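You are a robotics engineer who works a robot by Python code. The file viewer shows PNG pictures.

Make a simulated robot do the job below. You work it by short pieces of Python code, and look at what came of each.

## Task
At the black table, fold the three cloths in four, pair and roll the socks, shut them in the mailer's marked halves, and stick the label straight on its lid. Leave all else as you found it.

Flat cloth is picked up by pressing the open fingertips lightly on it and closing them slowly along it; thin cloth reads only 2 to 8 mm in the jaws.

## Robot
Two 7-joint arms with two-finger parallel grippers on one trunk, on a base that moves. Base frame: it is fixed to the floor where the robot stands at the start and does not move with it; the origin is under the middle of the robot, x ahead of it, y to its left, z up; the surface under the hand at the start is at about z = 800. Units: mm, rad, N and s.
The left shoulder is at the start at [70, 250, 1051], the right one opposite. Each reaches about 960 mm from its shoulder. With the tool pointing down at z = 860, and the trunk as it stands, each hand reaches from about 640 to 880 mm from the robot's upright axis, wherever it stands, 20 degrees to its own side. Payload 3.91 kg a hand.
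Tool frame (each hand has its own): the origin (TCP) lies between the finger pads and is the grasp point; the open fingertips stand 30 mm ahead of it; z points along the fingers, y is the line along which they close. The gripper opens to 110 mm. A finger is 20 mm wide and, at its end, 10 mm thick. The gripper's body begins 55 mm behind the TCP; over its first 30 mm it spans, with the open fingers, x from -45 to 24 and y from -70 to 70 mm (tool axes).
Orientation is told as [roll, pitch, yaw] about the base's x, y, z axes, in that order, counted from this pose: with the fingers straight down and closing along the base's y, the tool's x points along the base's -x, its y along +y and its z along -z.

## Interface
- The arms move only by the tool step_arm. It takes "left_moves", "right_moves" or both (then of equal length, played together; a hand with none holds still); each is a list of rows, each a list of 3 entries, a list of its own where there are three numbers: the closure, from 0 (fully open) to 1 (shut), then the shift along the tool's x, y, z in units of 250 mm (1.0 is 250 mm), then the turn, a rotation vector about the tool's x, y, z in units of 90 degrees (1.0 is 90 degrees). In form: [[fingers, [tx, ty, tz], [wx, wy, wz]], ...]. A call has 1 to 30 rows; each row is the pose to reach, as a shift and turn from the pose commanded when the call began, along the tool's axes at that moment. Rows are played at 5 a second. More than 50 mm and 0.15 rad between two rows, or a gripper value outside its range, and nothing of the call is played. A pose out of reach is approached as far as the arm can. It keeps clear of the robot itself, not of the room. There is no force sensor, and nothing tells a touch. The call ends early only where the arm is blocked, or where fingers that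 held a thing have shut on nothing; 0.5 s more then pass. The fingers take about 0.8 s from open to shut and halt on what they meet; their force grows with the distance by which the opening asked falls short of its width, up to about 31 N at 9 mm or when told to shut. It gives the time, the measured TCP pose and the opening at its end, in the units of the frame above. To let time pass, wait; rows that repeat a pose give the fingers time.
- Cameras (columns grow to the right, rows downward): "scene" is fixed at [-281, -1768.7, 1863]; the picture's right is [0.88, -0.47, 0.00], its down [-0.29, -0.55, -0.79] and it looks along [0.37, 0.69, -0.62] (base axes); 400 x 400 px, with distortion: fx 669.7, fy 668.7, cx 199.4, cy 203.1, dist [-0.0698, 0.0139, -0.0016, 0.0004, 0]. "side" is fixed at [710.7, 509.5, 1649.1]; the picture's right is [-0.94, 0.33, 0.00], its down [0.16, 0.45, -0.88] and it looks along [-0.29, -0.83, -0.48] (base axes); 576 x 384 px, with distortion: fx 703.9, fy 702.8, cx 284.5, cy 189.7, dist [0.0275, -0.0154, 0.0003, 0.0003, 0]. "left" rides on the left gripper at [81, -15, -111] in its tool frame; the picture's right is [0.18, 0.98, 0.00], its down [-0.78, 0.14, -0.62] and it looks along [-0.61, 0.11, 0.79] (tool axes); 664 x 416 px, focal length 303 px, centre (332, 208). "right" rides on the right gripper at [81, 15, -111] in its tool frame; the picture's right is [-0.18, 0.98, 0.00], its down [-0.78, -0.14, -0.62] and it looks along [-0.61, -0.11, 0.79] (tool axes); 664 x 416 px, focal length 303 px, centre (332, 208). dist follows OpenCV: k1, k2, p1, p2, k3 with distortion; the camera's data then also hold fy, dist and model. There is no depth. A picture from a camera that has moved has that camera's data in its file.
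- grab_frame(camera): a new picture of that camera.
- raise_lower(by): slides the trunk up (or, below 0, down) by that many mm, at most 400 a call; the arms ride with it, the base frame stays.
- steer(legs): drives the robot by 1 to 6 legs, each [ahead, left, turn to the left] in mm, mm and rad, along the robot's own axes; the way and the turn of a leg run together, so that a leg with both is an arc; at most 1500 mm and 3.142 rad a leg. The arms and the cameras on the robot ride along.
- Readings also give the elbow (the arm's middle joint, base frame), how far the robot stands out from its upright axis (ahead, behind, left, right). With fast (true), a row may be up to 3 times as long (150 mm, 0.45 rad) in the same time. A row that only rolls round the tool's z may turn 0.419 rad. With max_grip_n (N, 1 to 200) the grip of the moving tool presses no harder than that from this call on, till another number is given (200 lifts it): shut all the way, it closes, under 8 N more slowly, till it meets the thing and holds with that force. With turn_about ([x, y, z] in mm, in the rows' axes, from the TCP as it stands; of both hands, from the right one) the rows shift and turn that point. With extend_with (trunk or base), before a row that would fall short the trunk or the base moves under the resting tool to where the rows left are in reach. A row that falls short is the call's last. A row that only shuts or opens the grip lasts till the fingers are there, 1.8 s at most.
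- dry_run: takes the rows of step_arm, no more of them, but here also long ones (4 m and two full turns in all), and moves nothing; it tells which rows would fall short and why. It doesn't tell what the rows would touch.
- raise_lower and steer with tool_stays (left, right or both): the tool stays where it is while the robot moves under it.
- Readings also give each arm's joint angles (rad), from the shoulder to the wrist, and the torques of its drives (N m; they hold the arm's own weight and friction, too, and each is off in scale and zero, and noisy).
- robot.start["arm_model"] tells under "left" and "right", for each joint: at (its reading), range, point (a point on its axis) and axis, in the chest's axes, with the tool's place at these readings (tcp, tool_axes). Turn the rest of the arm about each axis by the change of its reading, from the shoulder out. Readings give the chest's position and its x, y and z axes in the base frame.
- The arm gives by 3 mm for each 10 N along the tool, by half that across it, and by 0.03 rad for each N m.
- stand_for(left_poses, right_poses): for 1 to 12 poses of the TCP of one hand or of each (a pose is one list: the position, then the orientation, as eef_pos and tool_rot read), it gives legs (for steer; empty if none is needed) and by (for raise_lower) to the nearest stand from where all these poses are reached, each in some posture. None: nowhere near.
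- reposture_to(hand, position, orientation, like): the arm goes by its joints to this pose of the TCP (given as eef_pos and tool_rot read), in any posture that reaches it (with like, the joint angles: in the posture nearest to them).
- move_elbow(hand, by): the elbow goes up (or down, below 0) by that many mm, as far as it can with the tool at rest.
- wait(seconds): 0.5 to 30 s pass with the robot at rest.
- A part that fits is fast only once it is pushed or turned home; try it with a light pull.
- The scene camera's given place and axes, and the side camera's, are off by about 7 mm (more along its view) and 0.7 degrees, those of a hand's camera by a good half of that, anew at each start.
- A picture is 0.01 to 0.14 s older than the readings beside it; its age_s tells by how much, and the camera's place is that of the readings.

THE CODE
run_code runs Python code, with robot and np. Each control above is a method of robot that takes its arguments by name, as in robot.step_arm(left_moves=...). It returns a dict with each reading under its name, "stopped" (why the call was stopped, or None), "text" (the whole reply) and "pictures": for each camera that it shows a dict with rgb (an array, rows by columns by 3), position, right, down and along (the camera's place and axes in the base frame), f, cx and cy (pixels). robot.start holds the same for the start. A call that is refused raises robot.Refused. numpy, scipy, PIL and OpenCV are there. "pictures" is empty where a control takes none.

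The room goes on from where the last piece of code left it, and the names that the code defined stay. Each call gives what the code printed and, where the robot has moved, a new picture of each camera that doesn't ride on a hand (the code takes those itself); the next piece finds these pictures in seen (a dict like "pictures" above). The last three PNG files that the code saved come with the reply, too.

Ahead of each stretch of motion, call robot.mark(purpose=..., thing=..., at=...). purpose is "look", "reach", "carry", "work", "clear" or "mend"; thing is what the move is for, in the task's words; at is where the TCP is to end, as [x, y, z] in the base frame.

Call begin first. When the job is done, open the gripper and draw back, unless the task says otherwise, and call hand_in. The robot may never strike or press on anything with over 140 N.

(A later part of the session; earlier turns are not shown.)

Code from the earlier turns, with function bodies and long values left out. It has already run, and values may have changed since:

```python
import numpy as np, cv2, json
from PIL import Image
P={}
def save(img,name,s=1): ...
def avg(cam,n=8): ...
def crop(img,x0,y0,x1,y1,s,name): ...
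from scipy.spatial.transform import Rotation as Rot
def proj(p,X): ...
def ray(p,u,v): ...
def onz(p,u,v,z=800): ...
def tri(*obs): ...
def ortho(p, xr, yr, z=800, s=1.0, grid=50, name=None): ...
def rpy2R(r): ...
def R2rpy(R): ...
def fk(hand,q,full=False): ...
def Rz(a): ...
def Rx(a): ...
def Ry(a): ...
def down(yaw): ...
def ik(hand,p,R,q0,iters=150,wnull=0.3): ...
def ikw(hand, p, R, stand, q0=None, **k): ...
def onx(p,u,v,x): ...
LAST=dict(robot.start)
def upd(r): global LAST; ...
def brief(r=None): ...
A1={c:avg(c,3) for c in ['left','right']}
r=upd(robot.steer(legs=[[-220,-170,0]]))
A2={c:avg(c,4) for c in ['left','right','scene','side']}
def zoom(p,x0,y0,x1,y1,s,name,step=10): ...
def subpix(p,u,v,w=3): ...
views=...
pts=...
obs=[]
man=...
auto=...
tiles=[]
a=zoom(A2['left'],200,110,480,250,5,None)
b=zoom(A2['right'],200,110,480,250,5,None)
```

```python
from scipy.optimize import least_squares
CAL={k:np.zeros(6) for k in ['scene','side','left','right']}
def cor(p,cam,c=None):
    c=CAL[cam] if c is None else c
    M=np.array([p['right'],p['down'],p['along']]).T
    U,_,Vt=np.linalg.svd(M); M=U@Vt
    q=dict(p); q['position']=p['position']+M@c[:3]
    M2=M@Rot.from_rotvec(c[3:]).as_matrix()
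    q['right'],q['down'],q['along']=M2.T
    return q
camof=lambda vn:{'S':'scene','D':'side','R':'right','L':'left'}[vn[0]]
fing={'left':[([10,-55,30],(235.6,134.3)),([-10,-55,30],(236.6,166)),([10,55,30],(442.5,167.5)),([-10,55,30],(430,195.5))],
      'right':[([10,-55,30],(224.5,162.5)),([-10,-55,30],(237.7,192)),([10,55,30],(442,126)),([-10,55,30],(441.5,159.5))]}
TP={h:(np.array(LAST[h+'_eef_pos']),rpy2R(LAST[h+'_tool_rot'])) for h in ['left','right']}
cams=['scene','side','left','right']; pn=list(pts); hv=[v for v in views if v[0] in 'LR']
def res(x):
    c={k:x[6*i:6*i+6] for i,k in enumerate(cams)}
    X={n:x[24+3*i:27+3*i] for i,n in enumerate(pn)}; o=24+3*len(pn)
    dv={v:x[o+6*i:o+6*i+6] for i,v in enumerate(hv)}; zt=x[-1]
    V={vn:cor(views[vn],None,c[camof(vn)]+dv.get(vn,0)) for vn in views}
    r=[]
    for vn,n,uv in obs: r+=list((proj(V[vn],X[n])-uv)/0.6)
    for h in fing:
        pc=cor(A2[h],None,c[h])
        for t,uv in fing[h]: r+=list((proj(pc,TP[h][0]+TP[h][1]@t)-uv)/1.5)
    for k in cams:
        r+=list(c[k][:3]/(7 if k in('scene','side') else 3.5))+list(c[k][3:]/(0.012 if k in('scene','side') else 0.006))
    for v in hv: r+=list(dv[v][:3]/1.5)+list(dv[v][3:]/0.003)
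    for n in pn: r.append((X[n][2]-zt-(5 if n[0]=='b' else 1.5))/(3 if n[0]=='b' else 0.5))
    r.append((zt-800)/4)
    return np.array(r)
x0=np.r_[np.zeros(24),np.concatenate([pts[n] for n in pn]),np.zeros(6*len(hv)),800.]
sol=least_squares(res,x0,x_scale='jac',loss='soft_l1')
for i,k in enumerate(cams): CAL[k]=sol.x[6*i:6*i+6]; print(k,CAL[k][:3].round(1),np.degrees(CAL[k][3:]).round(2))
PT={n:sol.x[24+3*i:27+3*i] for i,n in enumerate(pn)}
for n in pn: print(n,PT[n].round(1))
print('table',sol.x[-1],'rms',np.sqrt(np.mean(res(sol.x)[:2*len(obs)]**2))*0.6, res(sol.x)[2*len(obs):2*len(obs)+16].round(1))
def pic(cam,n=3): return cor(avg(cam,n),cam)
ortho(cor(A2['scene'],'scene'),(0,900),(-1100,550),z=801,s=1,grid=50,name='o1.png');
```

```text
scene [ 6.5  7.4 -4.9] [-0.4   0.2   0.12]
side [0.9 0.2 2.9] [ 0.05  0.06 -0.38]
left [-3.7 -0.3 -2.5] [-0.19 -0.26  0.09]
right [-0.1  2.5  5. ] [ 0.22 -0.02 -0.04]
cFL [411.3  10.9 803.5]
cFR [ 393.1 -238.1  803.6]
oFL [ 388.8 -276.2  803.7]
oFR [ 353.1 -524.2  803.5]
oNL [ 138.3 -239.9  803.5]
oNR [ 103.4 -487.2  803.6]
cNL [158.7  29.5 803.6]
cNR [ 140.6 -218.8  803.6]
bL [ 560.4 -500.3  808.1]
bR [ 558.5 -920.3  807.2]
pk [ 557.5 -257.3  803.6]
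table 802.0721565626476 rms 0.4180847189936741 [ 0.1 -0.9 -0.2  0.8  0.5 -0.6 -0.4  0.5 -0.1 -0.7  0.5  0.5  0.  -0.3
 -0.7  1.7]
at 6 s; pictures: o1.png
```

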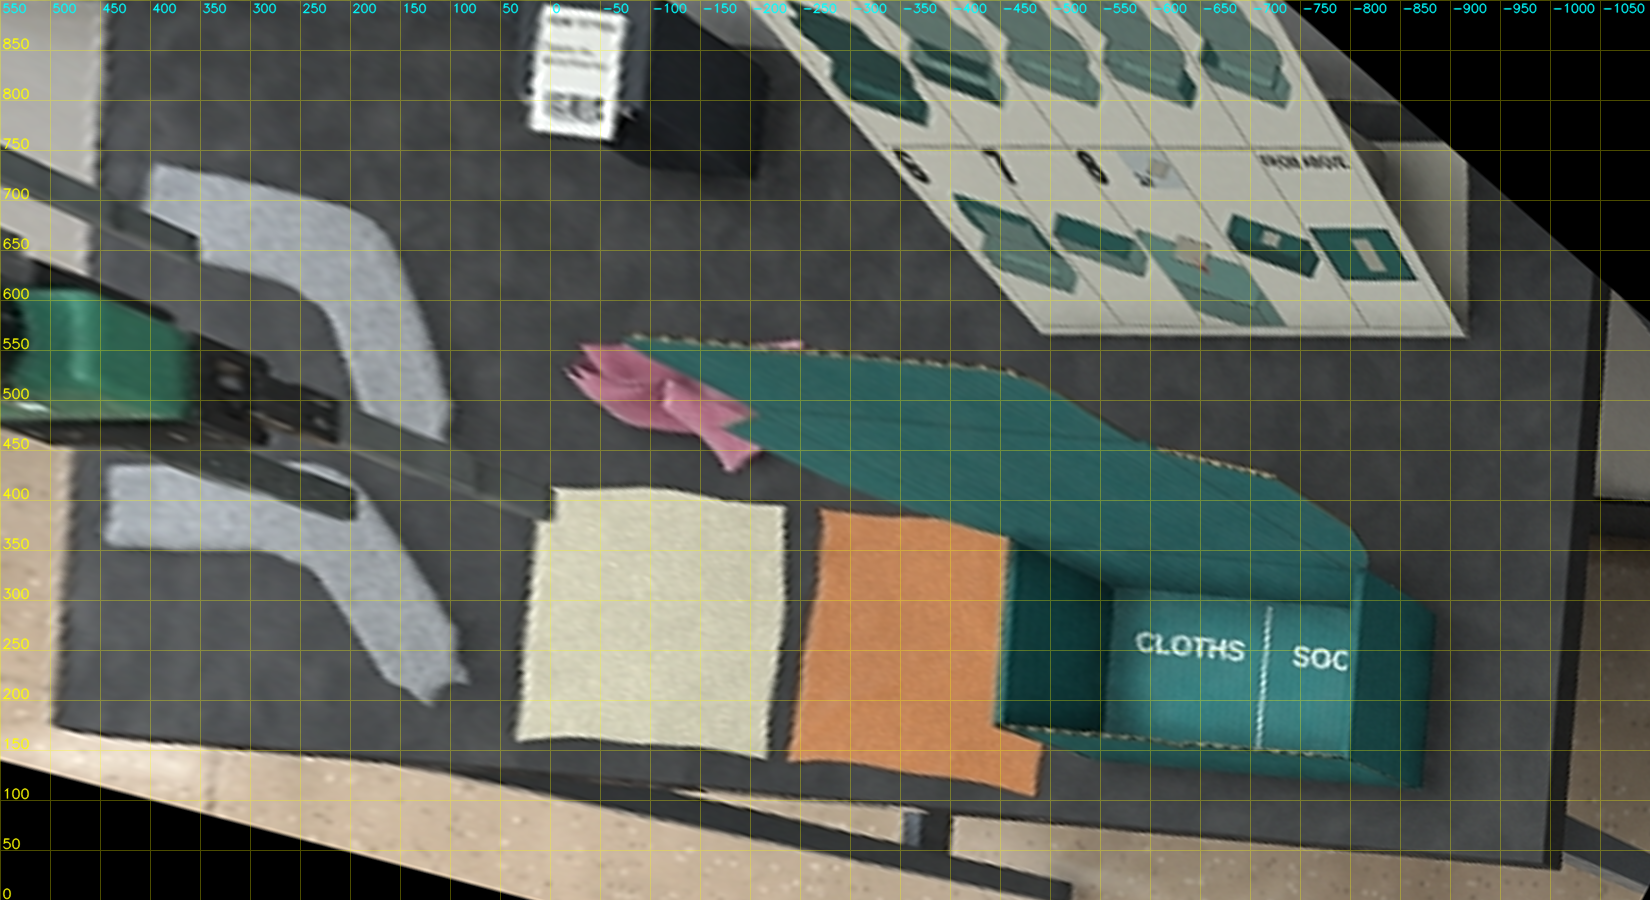

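```python
Sc=cor(A2['scene'],'scene'); Dc=cor(A2['side'],'side'); R2=cor(A2['right'],'right'); R1=cor(A1['right'],'right'); R0c=cor(P['right'],'right')
a=zoom(Sc,100,80,260,310,5,None); b=zoom(Dc,240,75,400,305,5,None)
save(np.hstack([a,b]),'z.png')
zoom(R1,0,0,330,110,4.5,'z2.png')
f=lambda X,Y:(X/4+120-.5,Y/4-.5)
for n,(X,Y),z in [('front bot L',(1075,116),802),('front bot R',(270,201),802),('floor back L',(1049,528),805),('floor back R',(416,583),805),('line far',(727,546),805)]:
    print(n,onz(R2,*f(X,Y),z).round(1))
```

```text
front bot L [ 142.9 -544.1  802. ]
front bot R [ 113.1 -872.   802. ]
floor back L [ 313.  -568.7  805. ]
floor back R [ 284.9 -880.1  805. ]
line far [ 293.9 -723.5  805. ]
at 6 s; pictures: z.png, z2.png
```

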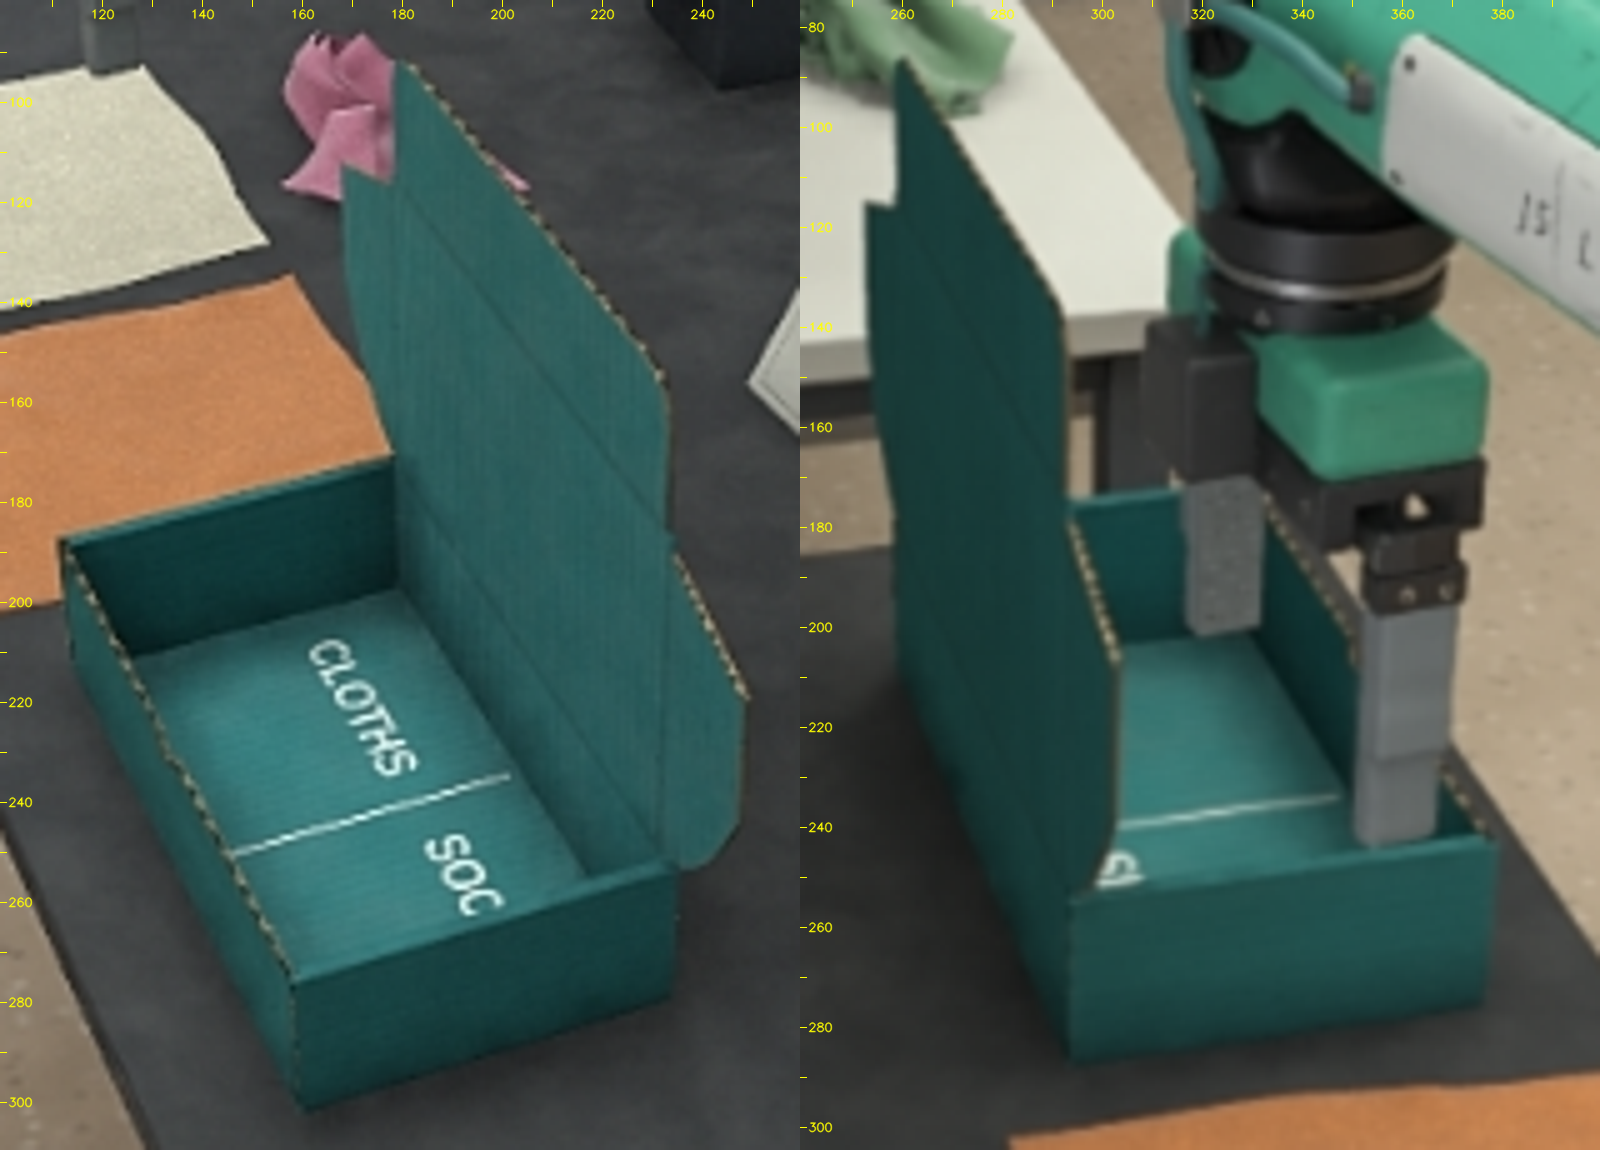

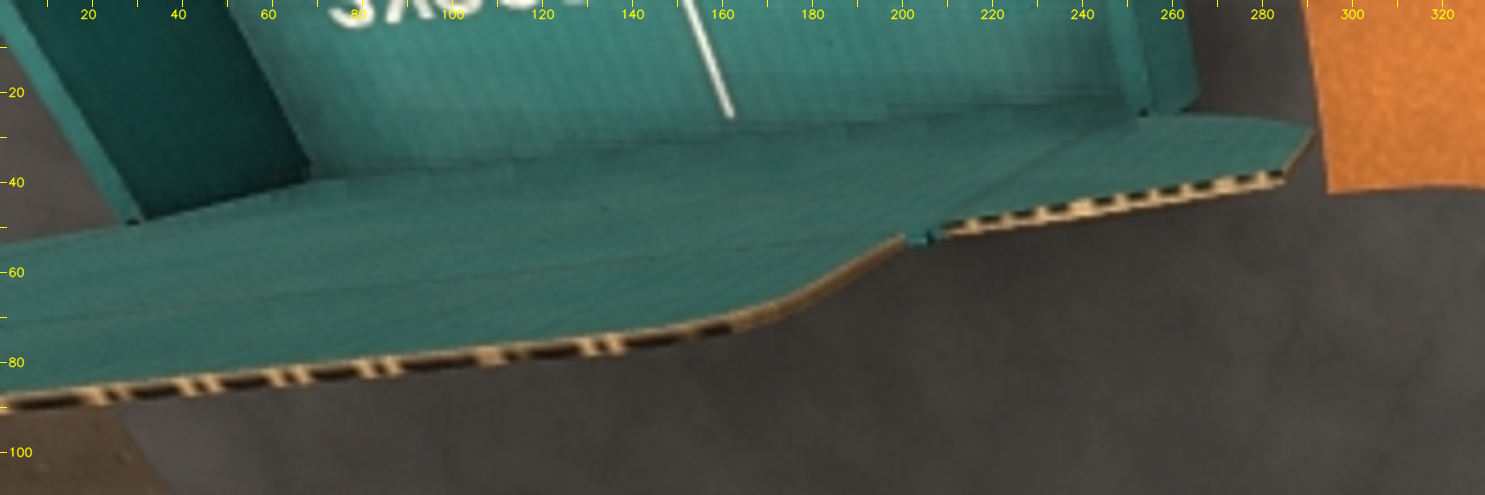

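```python
fs=lambda X,Y:(Sc,X/5+100-.5,Y/5+80-.5); fd=lambda X,Y:(Dc,(X-800)/5+240-.5,Y/5+75-.5); fr2=lambda X,Y:(R2,X/4+120-.5,Y/4-.5); fr1=lambda X,Y:(R1,X/4.5-.5,Y/4.5-.5)
BOXYAW=-5.2; BOXO=np.array([213.6,-716.0,802.]); 
def b2w(v): return BOXO+Rz(BOXYAW)@np.array(v,float)
def w2b(v): return (Rz(BOXYAW).T@(np.array(v,float)-BOXO)).round(1)
for n,o in {'front top L':[fs(58,540),fd(1499,845),fr2(1109,146)],'front top R':[fs(293,988),fr2(186,240)],'back top L':[fd(1069,900),fr2(1096,602),fr1(1152,113),fs(392,452)],
  'flapL top outer':[fs(341,165),fd(1118,660),fr2(1326,779),fr1(1283,175)],'flapL top inner':[fs(385,181),fd(1072,525),fr2(1143,836),fr1(945,232)],'flapL low outer':[fr2(1275,677),fr1(1313,130),fd(1117,812)],
  'flapR top outer':[fs(748,697),fr2(74,871),fd(864,201)],'flapR low outer':[fs(741,820),fr2(150,766)],'crease L':[fr2(1130,849),fr1(905,238),fs(395,184)],'tuck top L':[fs(412,65),fr1(735,328),fd(1055,295)],'tuck top R':[fs(655,365),fd(905,62)],
  'back top R':[fs(676,872),fr1(120,222)],'floor back L':[fs(400,588),fr2(1049,528)],'floor back R':[fr2(416,583),fr1(311,178)]}.items():
    X,e=tri(*o); print(n,X,e,'box',w2b(X))
for X in [onz(*fs(305,1112),802),onz(*fs(674,995),802),onz(*fd(1068,1062),802),onz(*fd(1485,1003),802),[142.9,-544.1,802],[113.1,-872,802]]: print(w2b(X))

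from scipy.spatial.transform import Slerp
from scipy.interpolate import PchipInterpolator
HANDS=['left','right']
def meas(h): return np.array(LAST[h+'_eef_pos'],float),rpy2R(LAST[h+'_tool_rot'])
CMD={h:[meas(h)[0],down(np.degrees(-0.002)),110.] for h in HANDS}
def path(start,wps,ns):
    """start=(p,R,open); wps list of (p,R,open) ; ns rows per leg. Smooth (pchip) in position, slerp in rotation"""
    K=[start]+[(np.array(p,float),R,o) for p,R,o in wps]; t=np.r_[0,np.cumsum(ns)]
    ts=np.arange(1,t[-1]+1)
    Pp=PchipInterpolator(t,np.array([k[0] for k in K]))(ts)
    Rs=Slerp(t,Rot.from_matrix(np.array([k[1] for k in K])))(ts).as_matrix()
    O=np.interp(ts,t,[k[2] for k in K])
    return [(Pp[i],Rs[i],O[i]) for i in range(len(ts))]
def rows(h,poses):
    p0,Rr,_=CMD[h]; out=[]
    for p,R,o in poses:
        out.append([float(np.clip(1-o/110,0,1)),(Rr.T@(np.array(p,float)-p0)/250).tolist(),(Rot.from_matrix(Rr.T@R).as_rotvec()/(np.pi/2)).tolist()])
    return out
def steps(h,poses):
    K=[CMD[h]]+list(poses)
    d=[np.linalg.norm(np.array(b[0])-a[0]) for a,b in zip(K,K[1:])]; w=[np.linalg.norm(Rot.from_matrix(a[1].T@b[1]).as_rotvec()) for a,b in zip(K,K[1:])]
    return round(max(d),1),round(max(w),3)
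def dry(L=None,R=None):
    kw={}
    if L: kw['left_moves']=rows('left',L); print('L',len(L),steps('left',L))
    if R: kw['right_moves']=rows('right',R); print('R',len(R),steps('right',R))
    r=robot.dry_run(**kw); print(r['text']); return r
def dev():
    for h in HANDS:
        p,Rm=meas(h); print('  dev',h,(p-CMD[h][0]).round(1),Rot.from_matrix(Rm@CMD[h][1].T).as_rotvec().round(3),'tq',LAST[h+'_joint torques'])
def go(L=None,R=None,quiet=False,**kw):
    if L: kw['left_moves']=rows('left',L)
    if R: kw['right_moves']=rows('right',R)
    r=upd(robot.step_arm(**kw))
    for h,ps in (('left',L),('right',R)):
        if ps: CMD[h]=[np.array(ps[-1][0],float),ps[-1][1],ps[-1][2]]
    known=set(robot.start.keys())
    extra={k:v for k,v in r.items() if k not in known}
    if r['stopped'] or extra: print('!!!',r['text'])
    if not quiet: brief(); dev()
    return r
def resync(h):
    p,Rm=meas(h); CMD[h][0]=p; CMD[h][1]=Rm
YC=-4.2; ex=Rz(YC)@[1,0,0]; ey=Rz(YC)@[0,1,0]
gL=PT['cFL']-22*ex-18*ey; gR=PT['cFR']-22*ex+18*ey
print(gL,gR)
Z=lambda p,z:np.array([p[0],p[1],z],float)
L=path(CMD['left'],[(Z(gL,1000)+[-10,-50,0],down(-60),60),(Z(gL,885),down(YC-90),30)],[8,5])
R=path(CMD['right'],[([280,-330,1090],down(55),60),(Z(gR,885),down(YC+90),30)],[8,6])
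L=path(CMD['left'],[(Z(gL,1010)+[-10,-50,0],down(-56),60),(Z(gL,885),down(YC-90),30)],[8,6])
dry(L,R);
```

```text
front top L [ 140.2 -544.5  881.6] [1.1, 0.7, 1.2] box [-88.6 164.1  79.6]
front top R [ 110.6 -872.4  878.7] [0.8, 0.8] box [ -88.4 -165.1   76.7]
back top L [ 314.1 -559.5  883.3] [2.3, 0.9, 1.0, 1.0] box [ 85.9 165.   81.3]
flapL top outer [ 318.2 -504.  1020.7] [2.7, 1.9, 1.0, 0.8] box [ 85.  220.6 218.7]
flapL top inner [ 312.2 -568.6 1044.9] [3.6, 2.4, 0.6, 1.8] box [ 84.8 155.7 242.9]
flapL low outer [ 318.1 -503.6  957.7] [1.1, 0.2, 1.0] box [ 84.8 221.  155.7]
flapR top outer [ 279.9 -943.1 1020.5] [1.3, 0.8, 1.5] box [  86.6 -220.2  218.5]
flapR low outer [ 277.7 -944.1  957.6] [0.3, 0.3] box [  84.5 -221.4  155.6]
crease L [ 311.4 -575.6 1049.9] [1.9, 1.3, 2.2] box [ 84.7 148.7 247.9]
tuck top L [ 312.8 -587.4 1120.2] [3.8, 6.5, 7.4] box [ 87.1 137.1 318.2]
tuck top R [ 287.7 -851.9 1120.5] [1.3, 1.3] box [  86.1 -128.6  318.5]
back top R [ 283.5 -888.1  880.7] [0.2, 0.2] box [  85.2 -165.1   78.7]
floor back L [ 312.1 -568.7  804.6] [0.9, 0.9] box [ 84.7 155.6   2.6]
floor back R [ 284.6 -879.6  805.7] [0.1, 0.1] box [  85.5 -156.5    3.7]
[ -86.7 -164.2    0. ]
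[  88.9 -161.8    0. ]
[ 86.1 159.2   0. ]
[-90.5 159.7   0. ]
[-86.  164.8   0. ]
[ -85.9 -164.5    0. ]
[388.08561496  -5.46368757 803.50788285] [ 372.44793654 -218.58039327  803.58332036]
L 14 (np.float64(40.3), np.float64(0.122))
R 14 (np.float64(53.3), np.float64(0.12))
right hand would fall short: row 9, 10, 11, 12, 13, 14 (row 9: joint 1, 2 at its end (1 is at the shoulder); short by 5.0 mm and 0.0 rad; another posture of the arm reaches the last pose; with extend_with the robot looks for a place from which the rows are in reach)
at 6 s; pictures: scene, side
```

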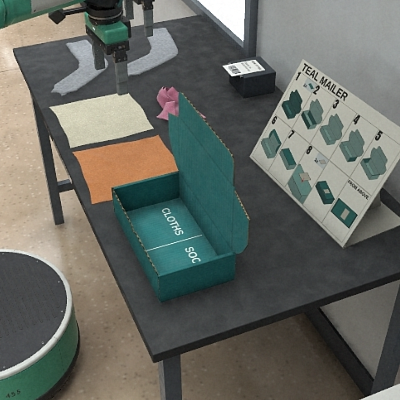

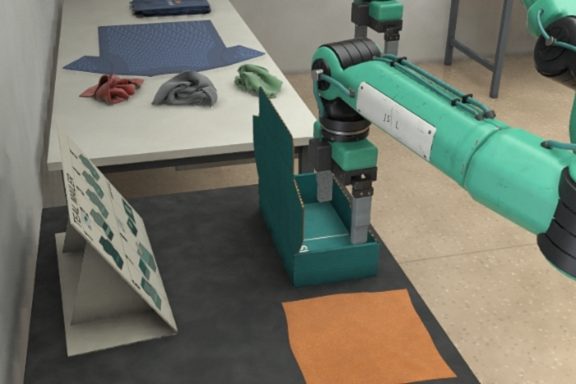

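```python
def chest(): return np.array(LAST['chest position']),np.array(LAST['chest axes']).T
def ikc(h,p,R,q0=None,**k):
    o,C=chest(); q0=LAST[h+'_joint angles'] if q0 is None else q0
    q,e,m,pts=ik(h,C.T@(np.array(p,float)-o),C.T@R,q0,**k); return q,e,m,pts@C.T+o
def fkc(h,q):
    o,C=chest(); p,R,pts,_=fk(h,q,True); return C@p+o,C@R,pts@C.T+o
qn=[0.95,0.3,-1.4,1.3,1.1,-1.35,-0.4]
q,e,m,_=ikc('right',Z(gR,885),down(YC+90),qn); print(q.round(2),e,m.round(2))
qa=np.array(LAST['right_joint angles'])
for s in np.linspace(0,1,11):
    p,Rm,pts=fkc('right',qa+(q-qa)*s); print(round(s,1),p.round(0),Rm[:,2].round(2),'elb',pts[3].round(0))
qRgoal=q
```

```text
[ 1.22  0.36 -1.6   1.49  1.26 -1.39 -0.34] 2.828967947659564e-13 [1.74 0.76 0.96 1.03 1.61 0.61 2.66]
0.0 [ 129. -630. 1249.] [ 0.01 -0.   -1.  ] elb [-216. -770. 1458.]
0.1 [ 156. -648. 1208.] [ 0.04  0.11 -0.99] elb [-198. -799. 1396.]
0.2 [ 188. -649. 1158.] [ 0.04  0.21 -0.98] elb [-168. -816. 1334.]
0.3 [ 221. -633. 1104.] [ 0.03  0.28 -0.96] elb [-129. -820. 1276.]
0.4 [ 256. -599. 1052.] [-0.01  0.33 -0.94] elb [ -82. -811. 1225.]
0.5 [ 288. -549. 1005.] [-0.05  0.35 -0.93] elb [ -30. -791. 1184.]
0.6 [ 316. -488.  965.] [-0.09  0.34 -0.94] elb [  25. -759. 1153.]
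0.7 [ 338. -420.  933.] [-0.12  0.29 -0.95] elb [  80. -716. 1135.]
0.8 [ 353. -350.  909.] [-0.12  0.21 -0.97] elb [ 130. -665. 1128.]
0.9 [ 364. -282.  894.] [-0.08  0.11 -0.99] elb [ 174. -607. 1132.]
1.0 [ 372. -219.  885.] [-0.  0. -1.] elb [ 209. -543. 1146.]
at 6 s; pictures: none, as the robot has not moved
```

```python
robot.mark(purpose='reach',thing='cream cloth',at=Z(gR,829).round().tolist())
r=upd(robot.move_elbow(hand='right',by=-190)); brief(); dev()
L=path(CMD['left'],[(Z(gL,1010)+[-10,-50,0],down(-56),60),(Z(gL,885),down(YC-90),30)],[9,6])
R=path(CMD['right'],[([270,-330,1080],down(55),60),(Z(gR,885),down(YC+90),30)],[9,6])
r=dry(L,R)
if 'every row' in r['text'] and steps('right',R)[0]<50:
    go(L,R)
    B={c:pic(c) for c in HANDS}
    def mark_tool(p,h,op=None,z=803.5):
        im=p['rgb'].copy(); return im
    a=ortho(B['left'],(300,480),(-120,60),z=803.5,s=4,grid=10); b=ortho(B['right'],(290,470),(-290,-110),z=803.5,s=4,grid=10)
    save(np.hstack([a,b]),'o.png'); save(np.vstack([B['left']['rgb'],B['right']['rgb']]),'h.png',1.5)
```

```text
t 9.9 stopped None
  left [ 353.4 -260.4 1170.4] [-0.1 -0.1  0.3] open 110.0 q [ 1.68  0.09 -1.48  1.43  1.66 -1.68  1.36] elb [ 249.   97. 1319.]
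  right [ 133.  -630.4 1246.3] [ 0.  -0.3  0.1] open 110.0 q [ 1.46  1.62 -0.94  2.21  1.9  -1.97  0.65] elb [-151. -819. 1286.]
  base [-217.1, -167.6, -0.003] chest [-214.4, -170.6, 1273.3]
  dev left [ 0.7  1.3 -0.6] [-0.002 -0.002  0.007] tq [36.72, 3.51, 13.41, -2.86, 0.11, 0.1, 0.09]
  dev right [ 1.3  2.  -0.7] [ 0.    -0.005  0.004] tq [6.19, 2.06, 7.32, -3.48, 0.08, -0.17, 0.07]
L 15 (np.float64(35.1), np.float64(0.111))
R 15 (np.float64(45.6), np.float64(0.107))
every row is in reach
!!! time: 14.0
left_eef_pos: [387.3, -3.1, 885.0]
left_tool_rot: [0.004, 0.0, -1.638]
left_opening: 29.9
left_joint angles: [1.326, 0.597, -1.728, 1.578, 1.351, -1.278, -0.606]
left_joint torques: [33.96, 5.04, 12.5, -0.42, -0.02, 0.08, 0.11]
left_elbow: [183.1, 289.9, 1188.1]
right_eef_pos: [375.5, -214.9, 887.9]
right_tool_rot: [-0.009, -0.004, 1.497]
right_opening: 29.9
right_joint angles: [1.168, 0.367, -1.506, 1.51, 1.19, -1.459, -0.347]
right_joint torques: [23.67, -0.82, 9.11, 2.43, -0.07, -0.05, 0.09]
right_elbow: [202.2, -542.9, 1126.2]
left joints allow a turn about the tool's z of: [2.269, -3.665]
right joints allow a turn about the tool's z of: [4.014, -2.618]
trunk travel left (down, up): [-709.0, 231.0]
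robot x, y, heading: [-217.1, -167.6, -0.003]
stands out: [660.0, 290.0, 540.0, 450.0]
chest position: [-213.0, -168.0, 1273.3]
chest axes: [[1.0, -0.0013, -0.0043], [0.0013, 1.0, -0.0003], [0.0043, 0.0003, 1.0]]
t 14.0 stopped None
  left [387.3  -3.1 885. ] [  0.2   0.  -93.9] open 29.9 q [ 1.33  0.6  -1.73  1.58  1.35 -1.28 -0.61] elb [ 183.  290. 1188.]
  right [ 375.5 -214.9  887.9] [-0.5 -0.2 85.8] open 29.9 q [ 1.17  0.37 -1.51  1.51  1.19 -1.46 -0.35] elb [ 202. -543. 1126.]
  base [-217.1, -167.6, -0.003] chest [-213.0, -168.0, 1273.3]
  dev left [-0.8  2.4  0. ] [-0.    -0.004  0.006] tq [33.96, 5.04, 12.5, -0.42, -0.02, 0.08, 0.11]
  dev right [3.1 3.7 2.9] [ 0.003 -0.009 -0.001] tq [23.67, -0.82, 9.11, 2.43, -0.07, -0.05, 0.09]
at 14 s; pictures: scene, side, o.png, h.png
```

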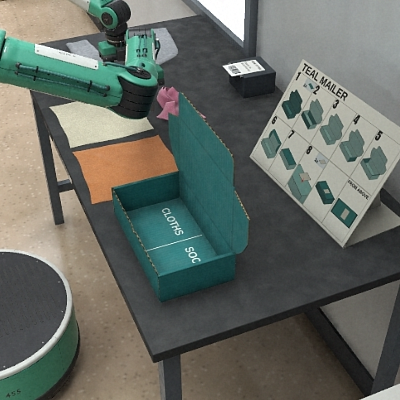

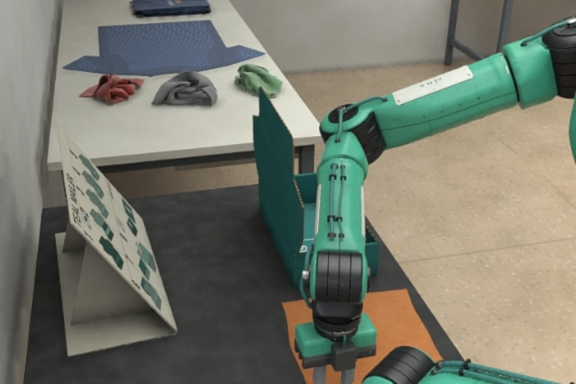

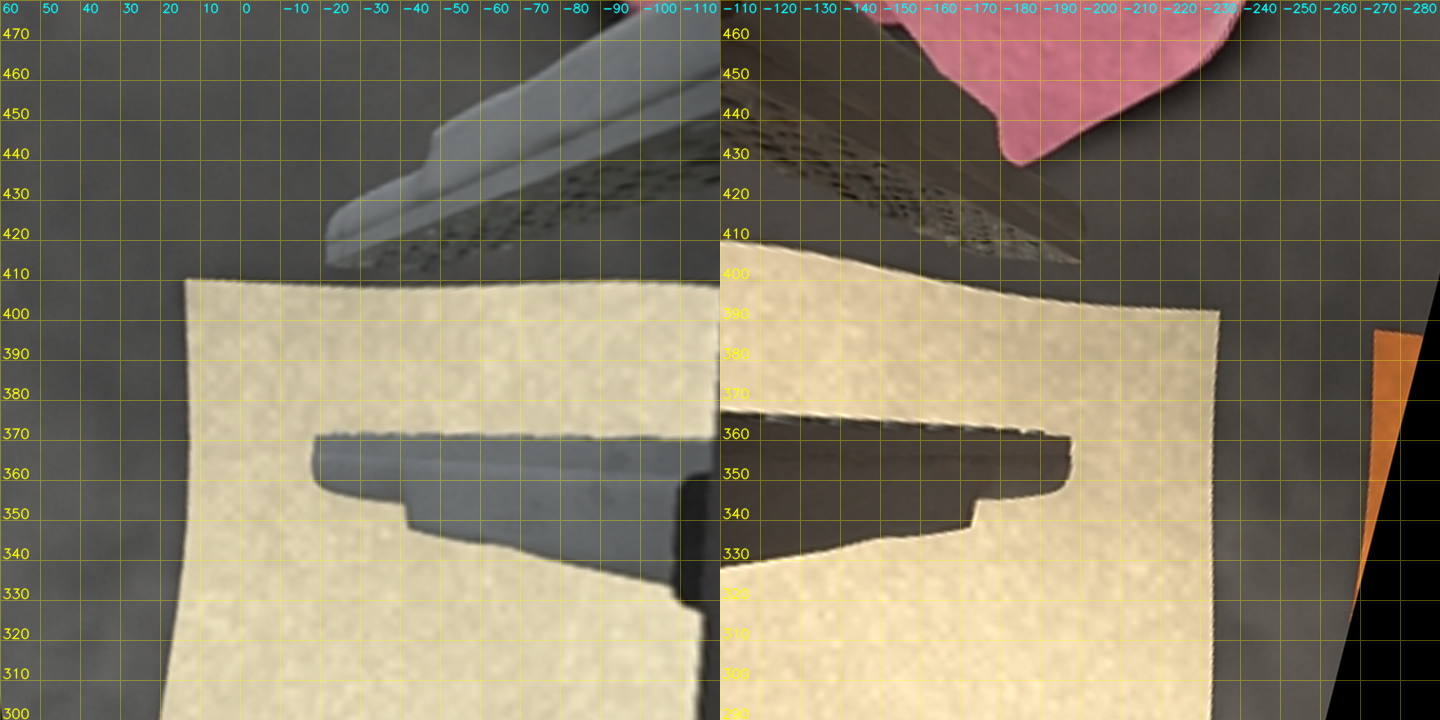

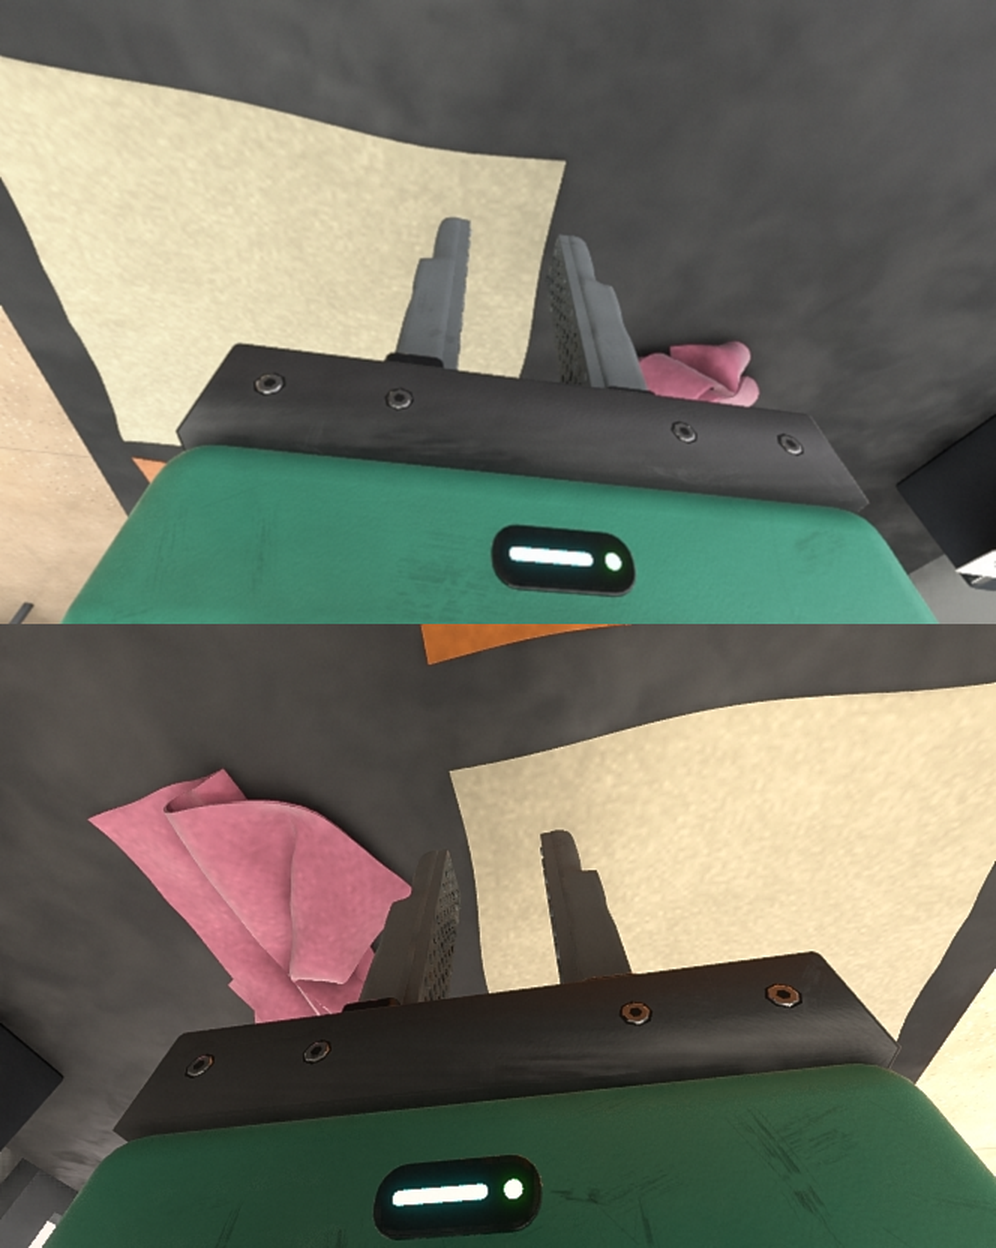

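```python
def go(L=None,R=None,quiet=False,**kw):
    if L: kw['left_moves']=rows('left',L)
    if R: kw['right_moves']=rows('right',R)
    r=upd(robot.step_arm(**kw))
    for h,ps in (('left',L),('right',R)):
        if ps: CMD[h]=[np.array(ps[-1][0],float),ps[-1][1],ps[-1][2]]
    known=set(robot.start.keys())
    extra={k:v for k,v in r.items() if k not in known and 'joints allow' not in k}
    if r['stopped'] or extra: print('!!!',r['stopped'],extra)
    if not quiet: brief(); dev()
    return r
for h in HANDS: resync(h)
gL=np.array([387,-3,0.]); gR=np.array([372,-215,0.])
L=path(CMD['left'],[(Z(gL,840),down(YC-90),30),(Z(gL,830.5),down(YC-90),30)],[2,2])
R=path(CMD['right'],[(Z(gR,840),down(YC+90),30),(Z(gR,830.5),down(YC+90),30)],[2,2])
go(L,R)
def hands(name='h.png',s=1.2,n=2,box=None):
    global B
    B={c:pic(c,n) for c in HANDS}
    ims=[B[c]['rgb'] for c in HANDS]
    if box: ims=[i[box[1]:box[3],box[0]:box[2]] for i in ims]
    save(np.hstack(ims),name,s)
hands(s=2.5,box=(180,60,480,260))
```

```text
t 15.2 stopped None
  left [386.9  -4.  835.1] [  0.3  -0.1 -94.4] open 29.9 q [ 1.25  0.56 -1.74  1.5   1.31 -1.21 -0.64] elb [ 183.  277. 1161.]
  right [ 372.  -215.5  834.5] [ 0.   0.  85.8] open 29.9 q [ 1.11  0.34 -1.55  1.43  1.16 -1.38 -0.38] elb [ 195. -534. 1104.]
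  base [-217.1, -167.6, -0.003] chest [-215.2, -167.9, 1272.8]
  dev left [-0.1 -1.   4.6] [-0.002 -0.005 -0.003] tq [25.2, 4.08, 7.96, -1.42, 0.07, 0.45, 0.1]
  dev right [ 0.  -0.5  4. ] [ 0.  0. -0.] tq [18.67, -0.87, 5.94, 1.67, 0.14, 0.03, 0.08]
at 15 s; pictures: scene, side, h.png
```

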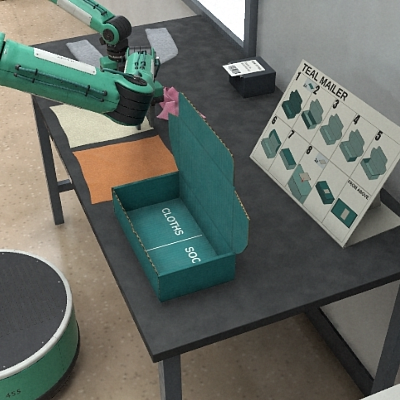

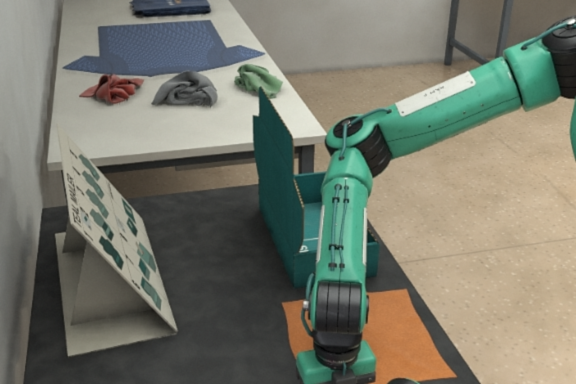

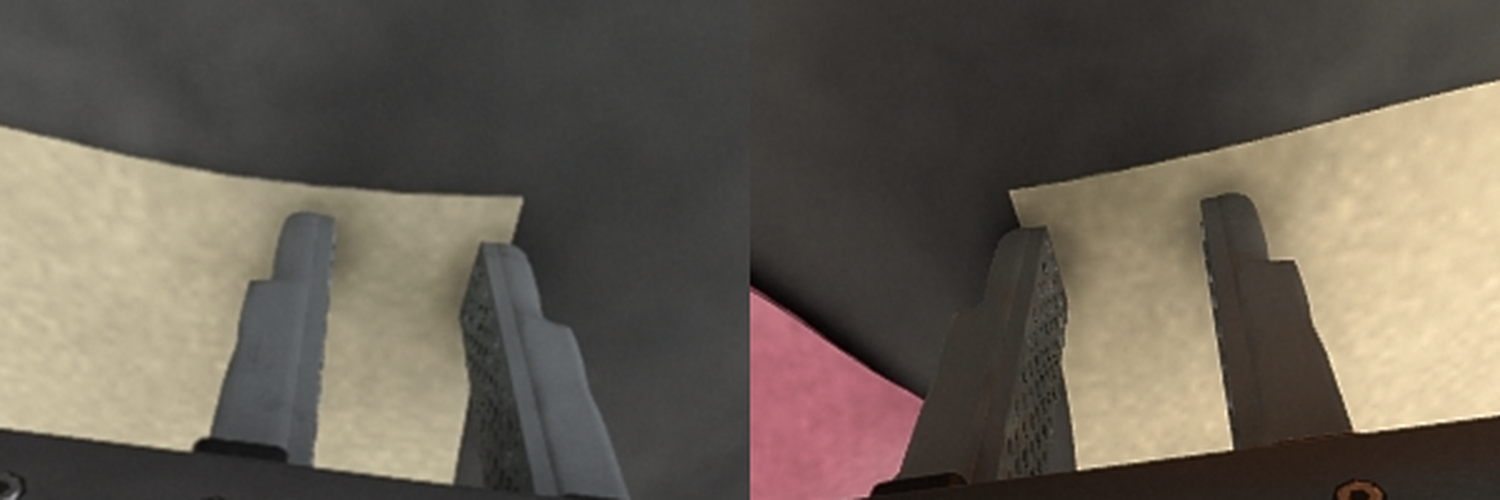

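```python
robot.mark(purpose='work',thing='cream cloth',at=Z(gR,832).round().tolist())
def pinch_rows(p,R,o0,z,n=5):
    return [(Z(p,z),R,max(0,o0*(1-(i+1)/n))) for i in range(n)]+[(Z(p,z),R,0)]
go(pinch_rows(gL,down(YC-90),30,832.3),pinch_rows(gR,down(YC+90),30,832))
hands(s=2.5,box=(180,60,480,260))
a=ortho(B['left'],(130,480),(-120,60),z=803.5,s=2.5,grid=20); b=ortho(B['right'],(130,480),(-290,-110),z=803.5,s=2.5,grid=20)
save(np.hstack([a,b]),'o.png')
```

```text
t 22.5 stopped None
  left [387.4  -5.1 835.3] [  0.   -0.2 -94.1] open 2.4 q [ 1.25  0.56 -1.74  1.49  1.31 -1.21 -0.64] elb [ 183.  277. 1160.]
  right [ 372.3 -214.9  834.7] [ 0.   0.  85.8] open 8.8 q [ 1.11  0.34 -1.55  1.43  1.16 -1.38 -0.38] elb [ 195. -534. 1104.]
  base [-217.1, -167.6, -0.003] chest [-214.3, -167.6, 1272.8]
  dev left [ 0.4 -2.1  3. ] [-0.003  0.     0.002] tq [28.74, 5.64, 9.2, -1.16, -0.04, 0.16, 0.09]
  dev right [0.3 0.1 2.7] [ 0.  0. -0.] tq [20.3, 0.93, 6.49, 1.32, -0.27, -0.4, 0.14]
at 23 s; pictures: scene, side, h.png, o.png
```

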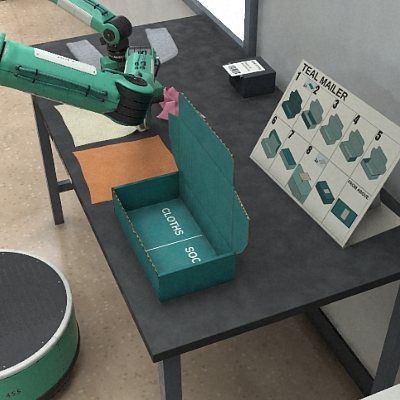

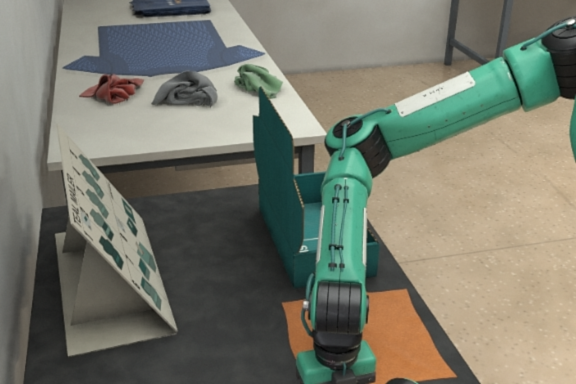

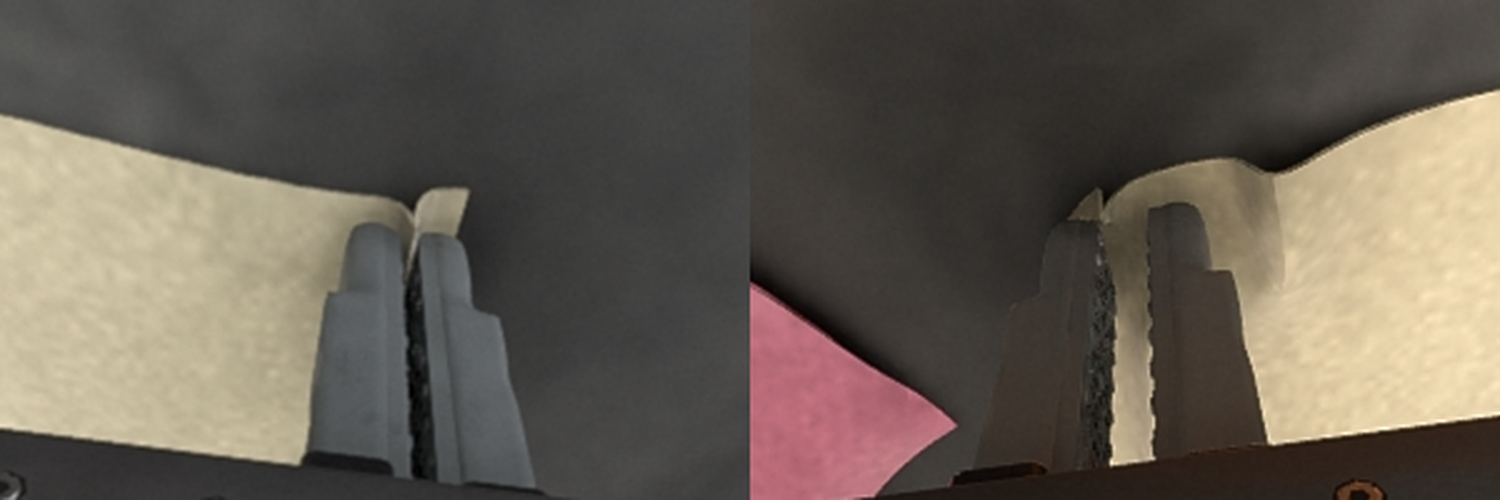

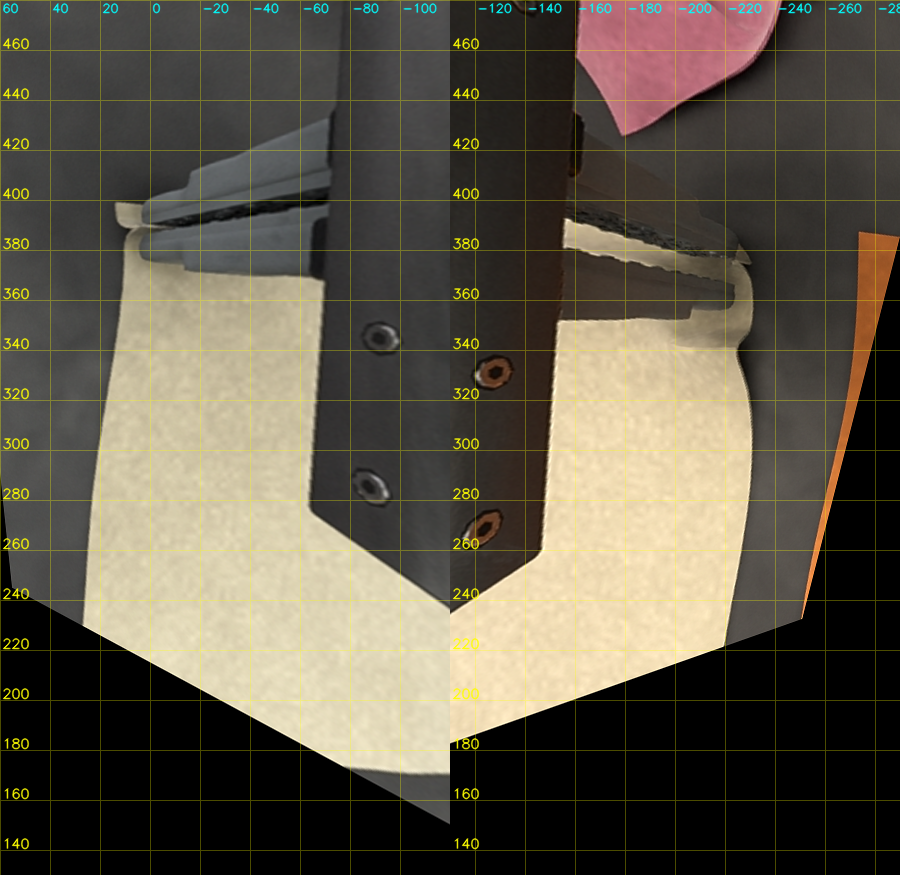

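```python
p=pic('right',6); q=pic('left',6)
g=lambda im:(255*(im/255.)**0.7).astype(np.uint8)
save(np.hstack([g(q['rgb'][110:200,290:400]),g(p['rgb'][100:190,290:420])]),'z.png',6.5)
zoom(pic('scene',6),20,40,190,170,7,'z2.png');
```

```text
at 23 s; pictures: z.png, z2.png
```

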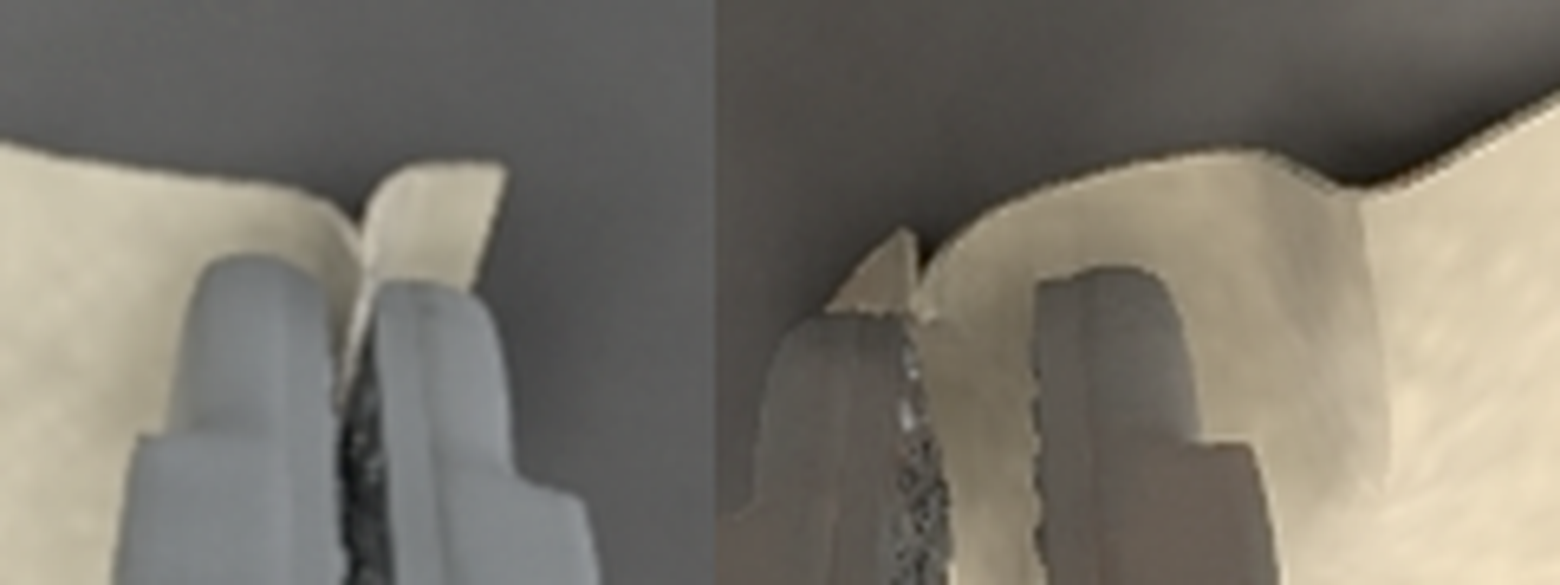

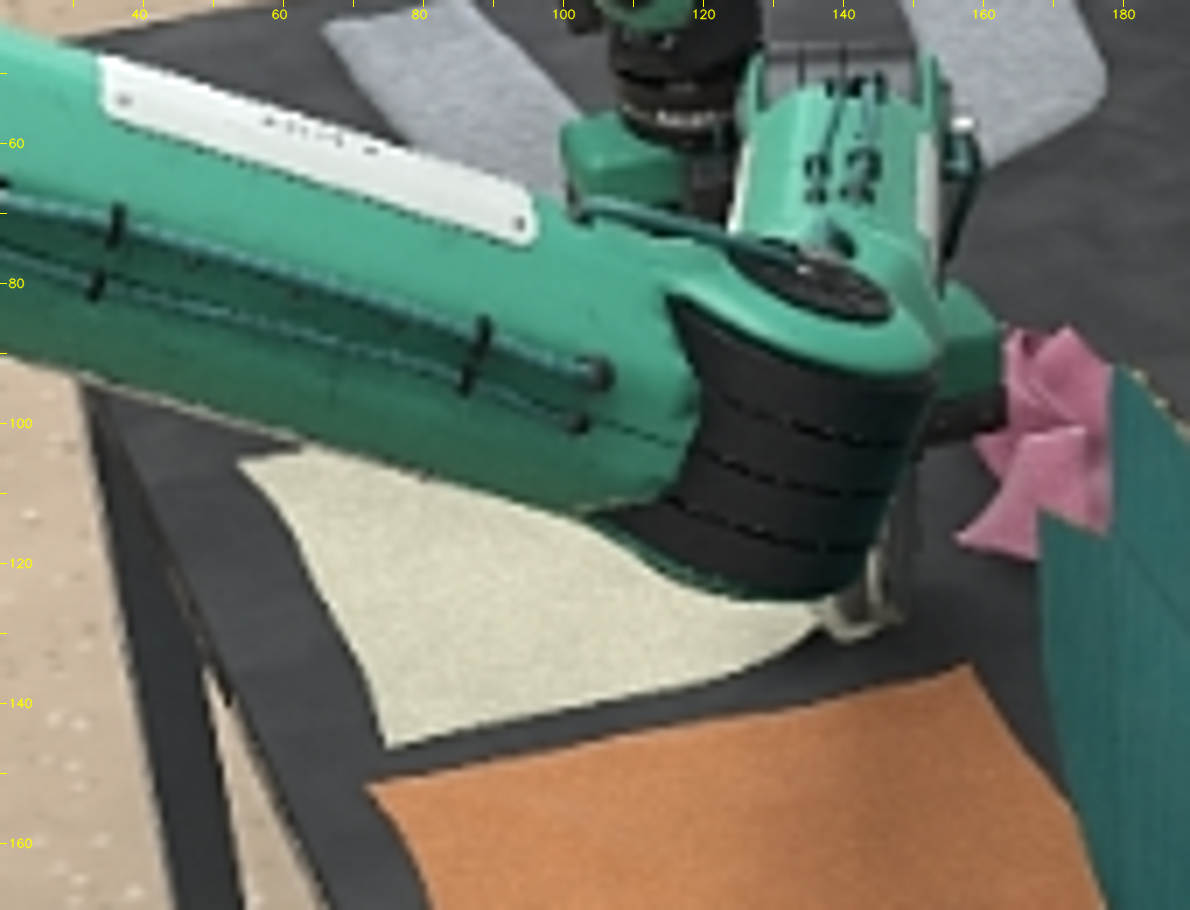

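```python
Sc=pic('scene',6)
NL=onz(Sc,*subpix(Sc,53.7,105.5,2),803.5); NR=onz(Sc,*subpix(Sc,75,146,2),803.5); print(NL,NR)
ZT=805.0  # told height of the fingertips when they rest on one layer
def tilt(axis,deg): return Rot.from_rotvec(np.array(axis,float)/np.linalg.norm(axis)*np.radians(deg)).as_matrix()
def tip(p,R,o): return (np.array(p,float)-30*R[:,2],R,o)
def foldpose(g,d,R,s,h,t,o=0):
    d=np.array(d,float); Rn=tilt(np.cross([0,0,1],d),t)@R
    return tip(Z(g,ZT+h)+s*d,Rn,o)
d1=-ex
print(foldpose(gL,d1,down(YC-90),0,0,35)[1][:,2])
robot.mark(purpose='work',thing='cream cloth',at=[190,-200,842])
W=[(6,22,0),(40,58,8)]
L=path(CMD['left'],[foldpose(gL,d1,down(YC-90),*w) for w in W],[2,3]); R=path(CMD['right'],[foldpose(gR,d1,down(YC+90),*w) for w in W],[2,3])
go(L,R); hands()
```

```text
[174.14347498  29.54498056 803.5       ] [ 155.75678139 -220.05738935  803.5       ]
[ 0.57203608 -0.0420077  -0.81915204]
t 24.0 stopped None
  left [ 3.427e+02 -5.000e-01  8.929e+02] [  7.9  -0.2 -94.2] open 2.4 q [ 1.32  0.7  -1.75  1.82  1.16 -1.23 -0.42] elb [ 161.  322. 1191.]
  right [ 328.2 -212.2  892.9] [-7.9 -0.1 85.7] open 1.9 q [ 1.15  0.42 -1.55  1.74  1.03 -1.46 -0.15] elb [ 192. -564. 1123.]
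  base [-217.2, -167.6, -0.003] chest [-213.8, -167.4, 1273.6]
  dev left [-0.2 -0.7  0.2] [-0.003  0.002  0.   ] tq [29.92, 4.89, 12.31, -0.69, -0.13, 0.16, 0.03]
  dev right [ 0.3 -0.4  0.2] [ 0.002  0.001 -0.001] tq [21.31, -0.01, 9.32, 2.38, -0.26, -0.23, 0.05]
at 24 s; pictures: scene, side, h.png
```

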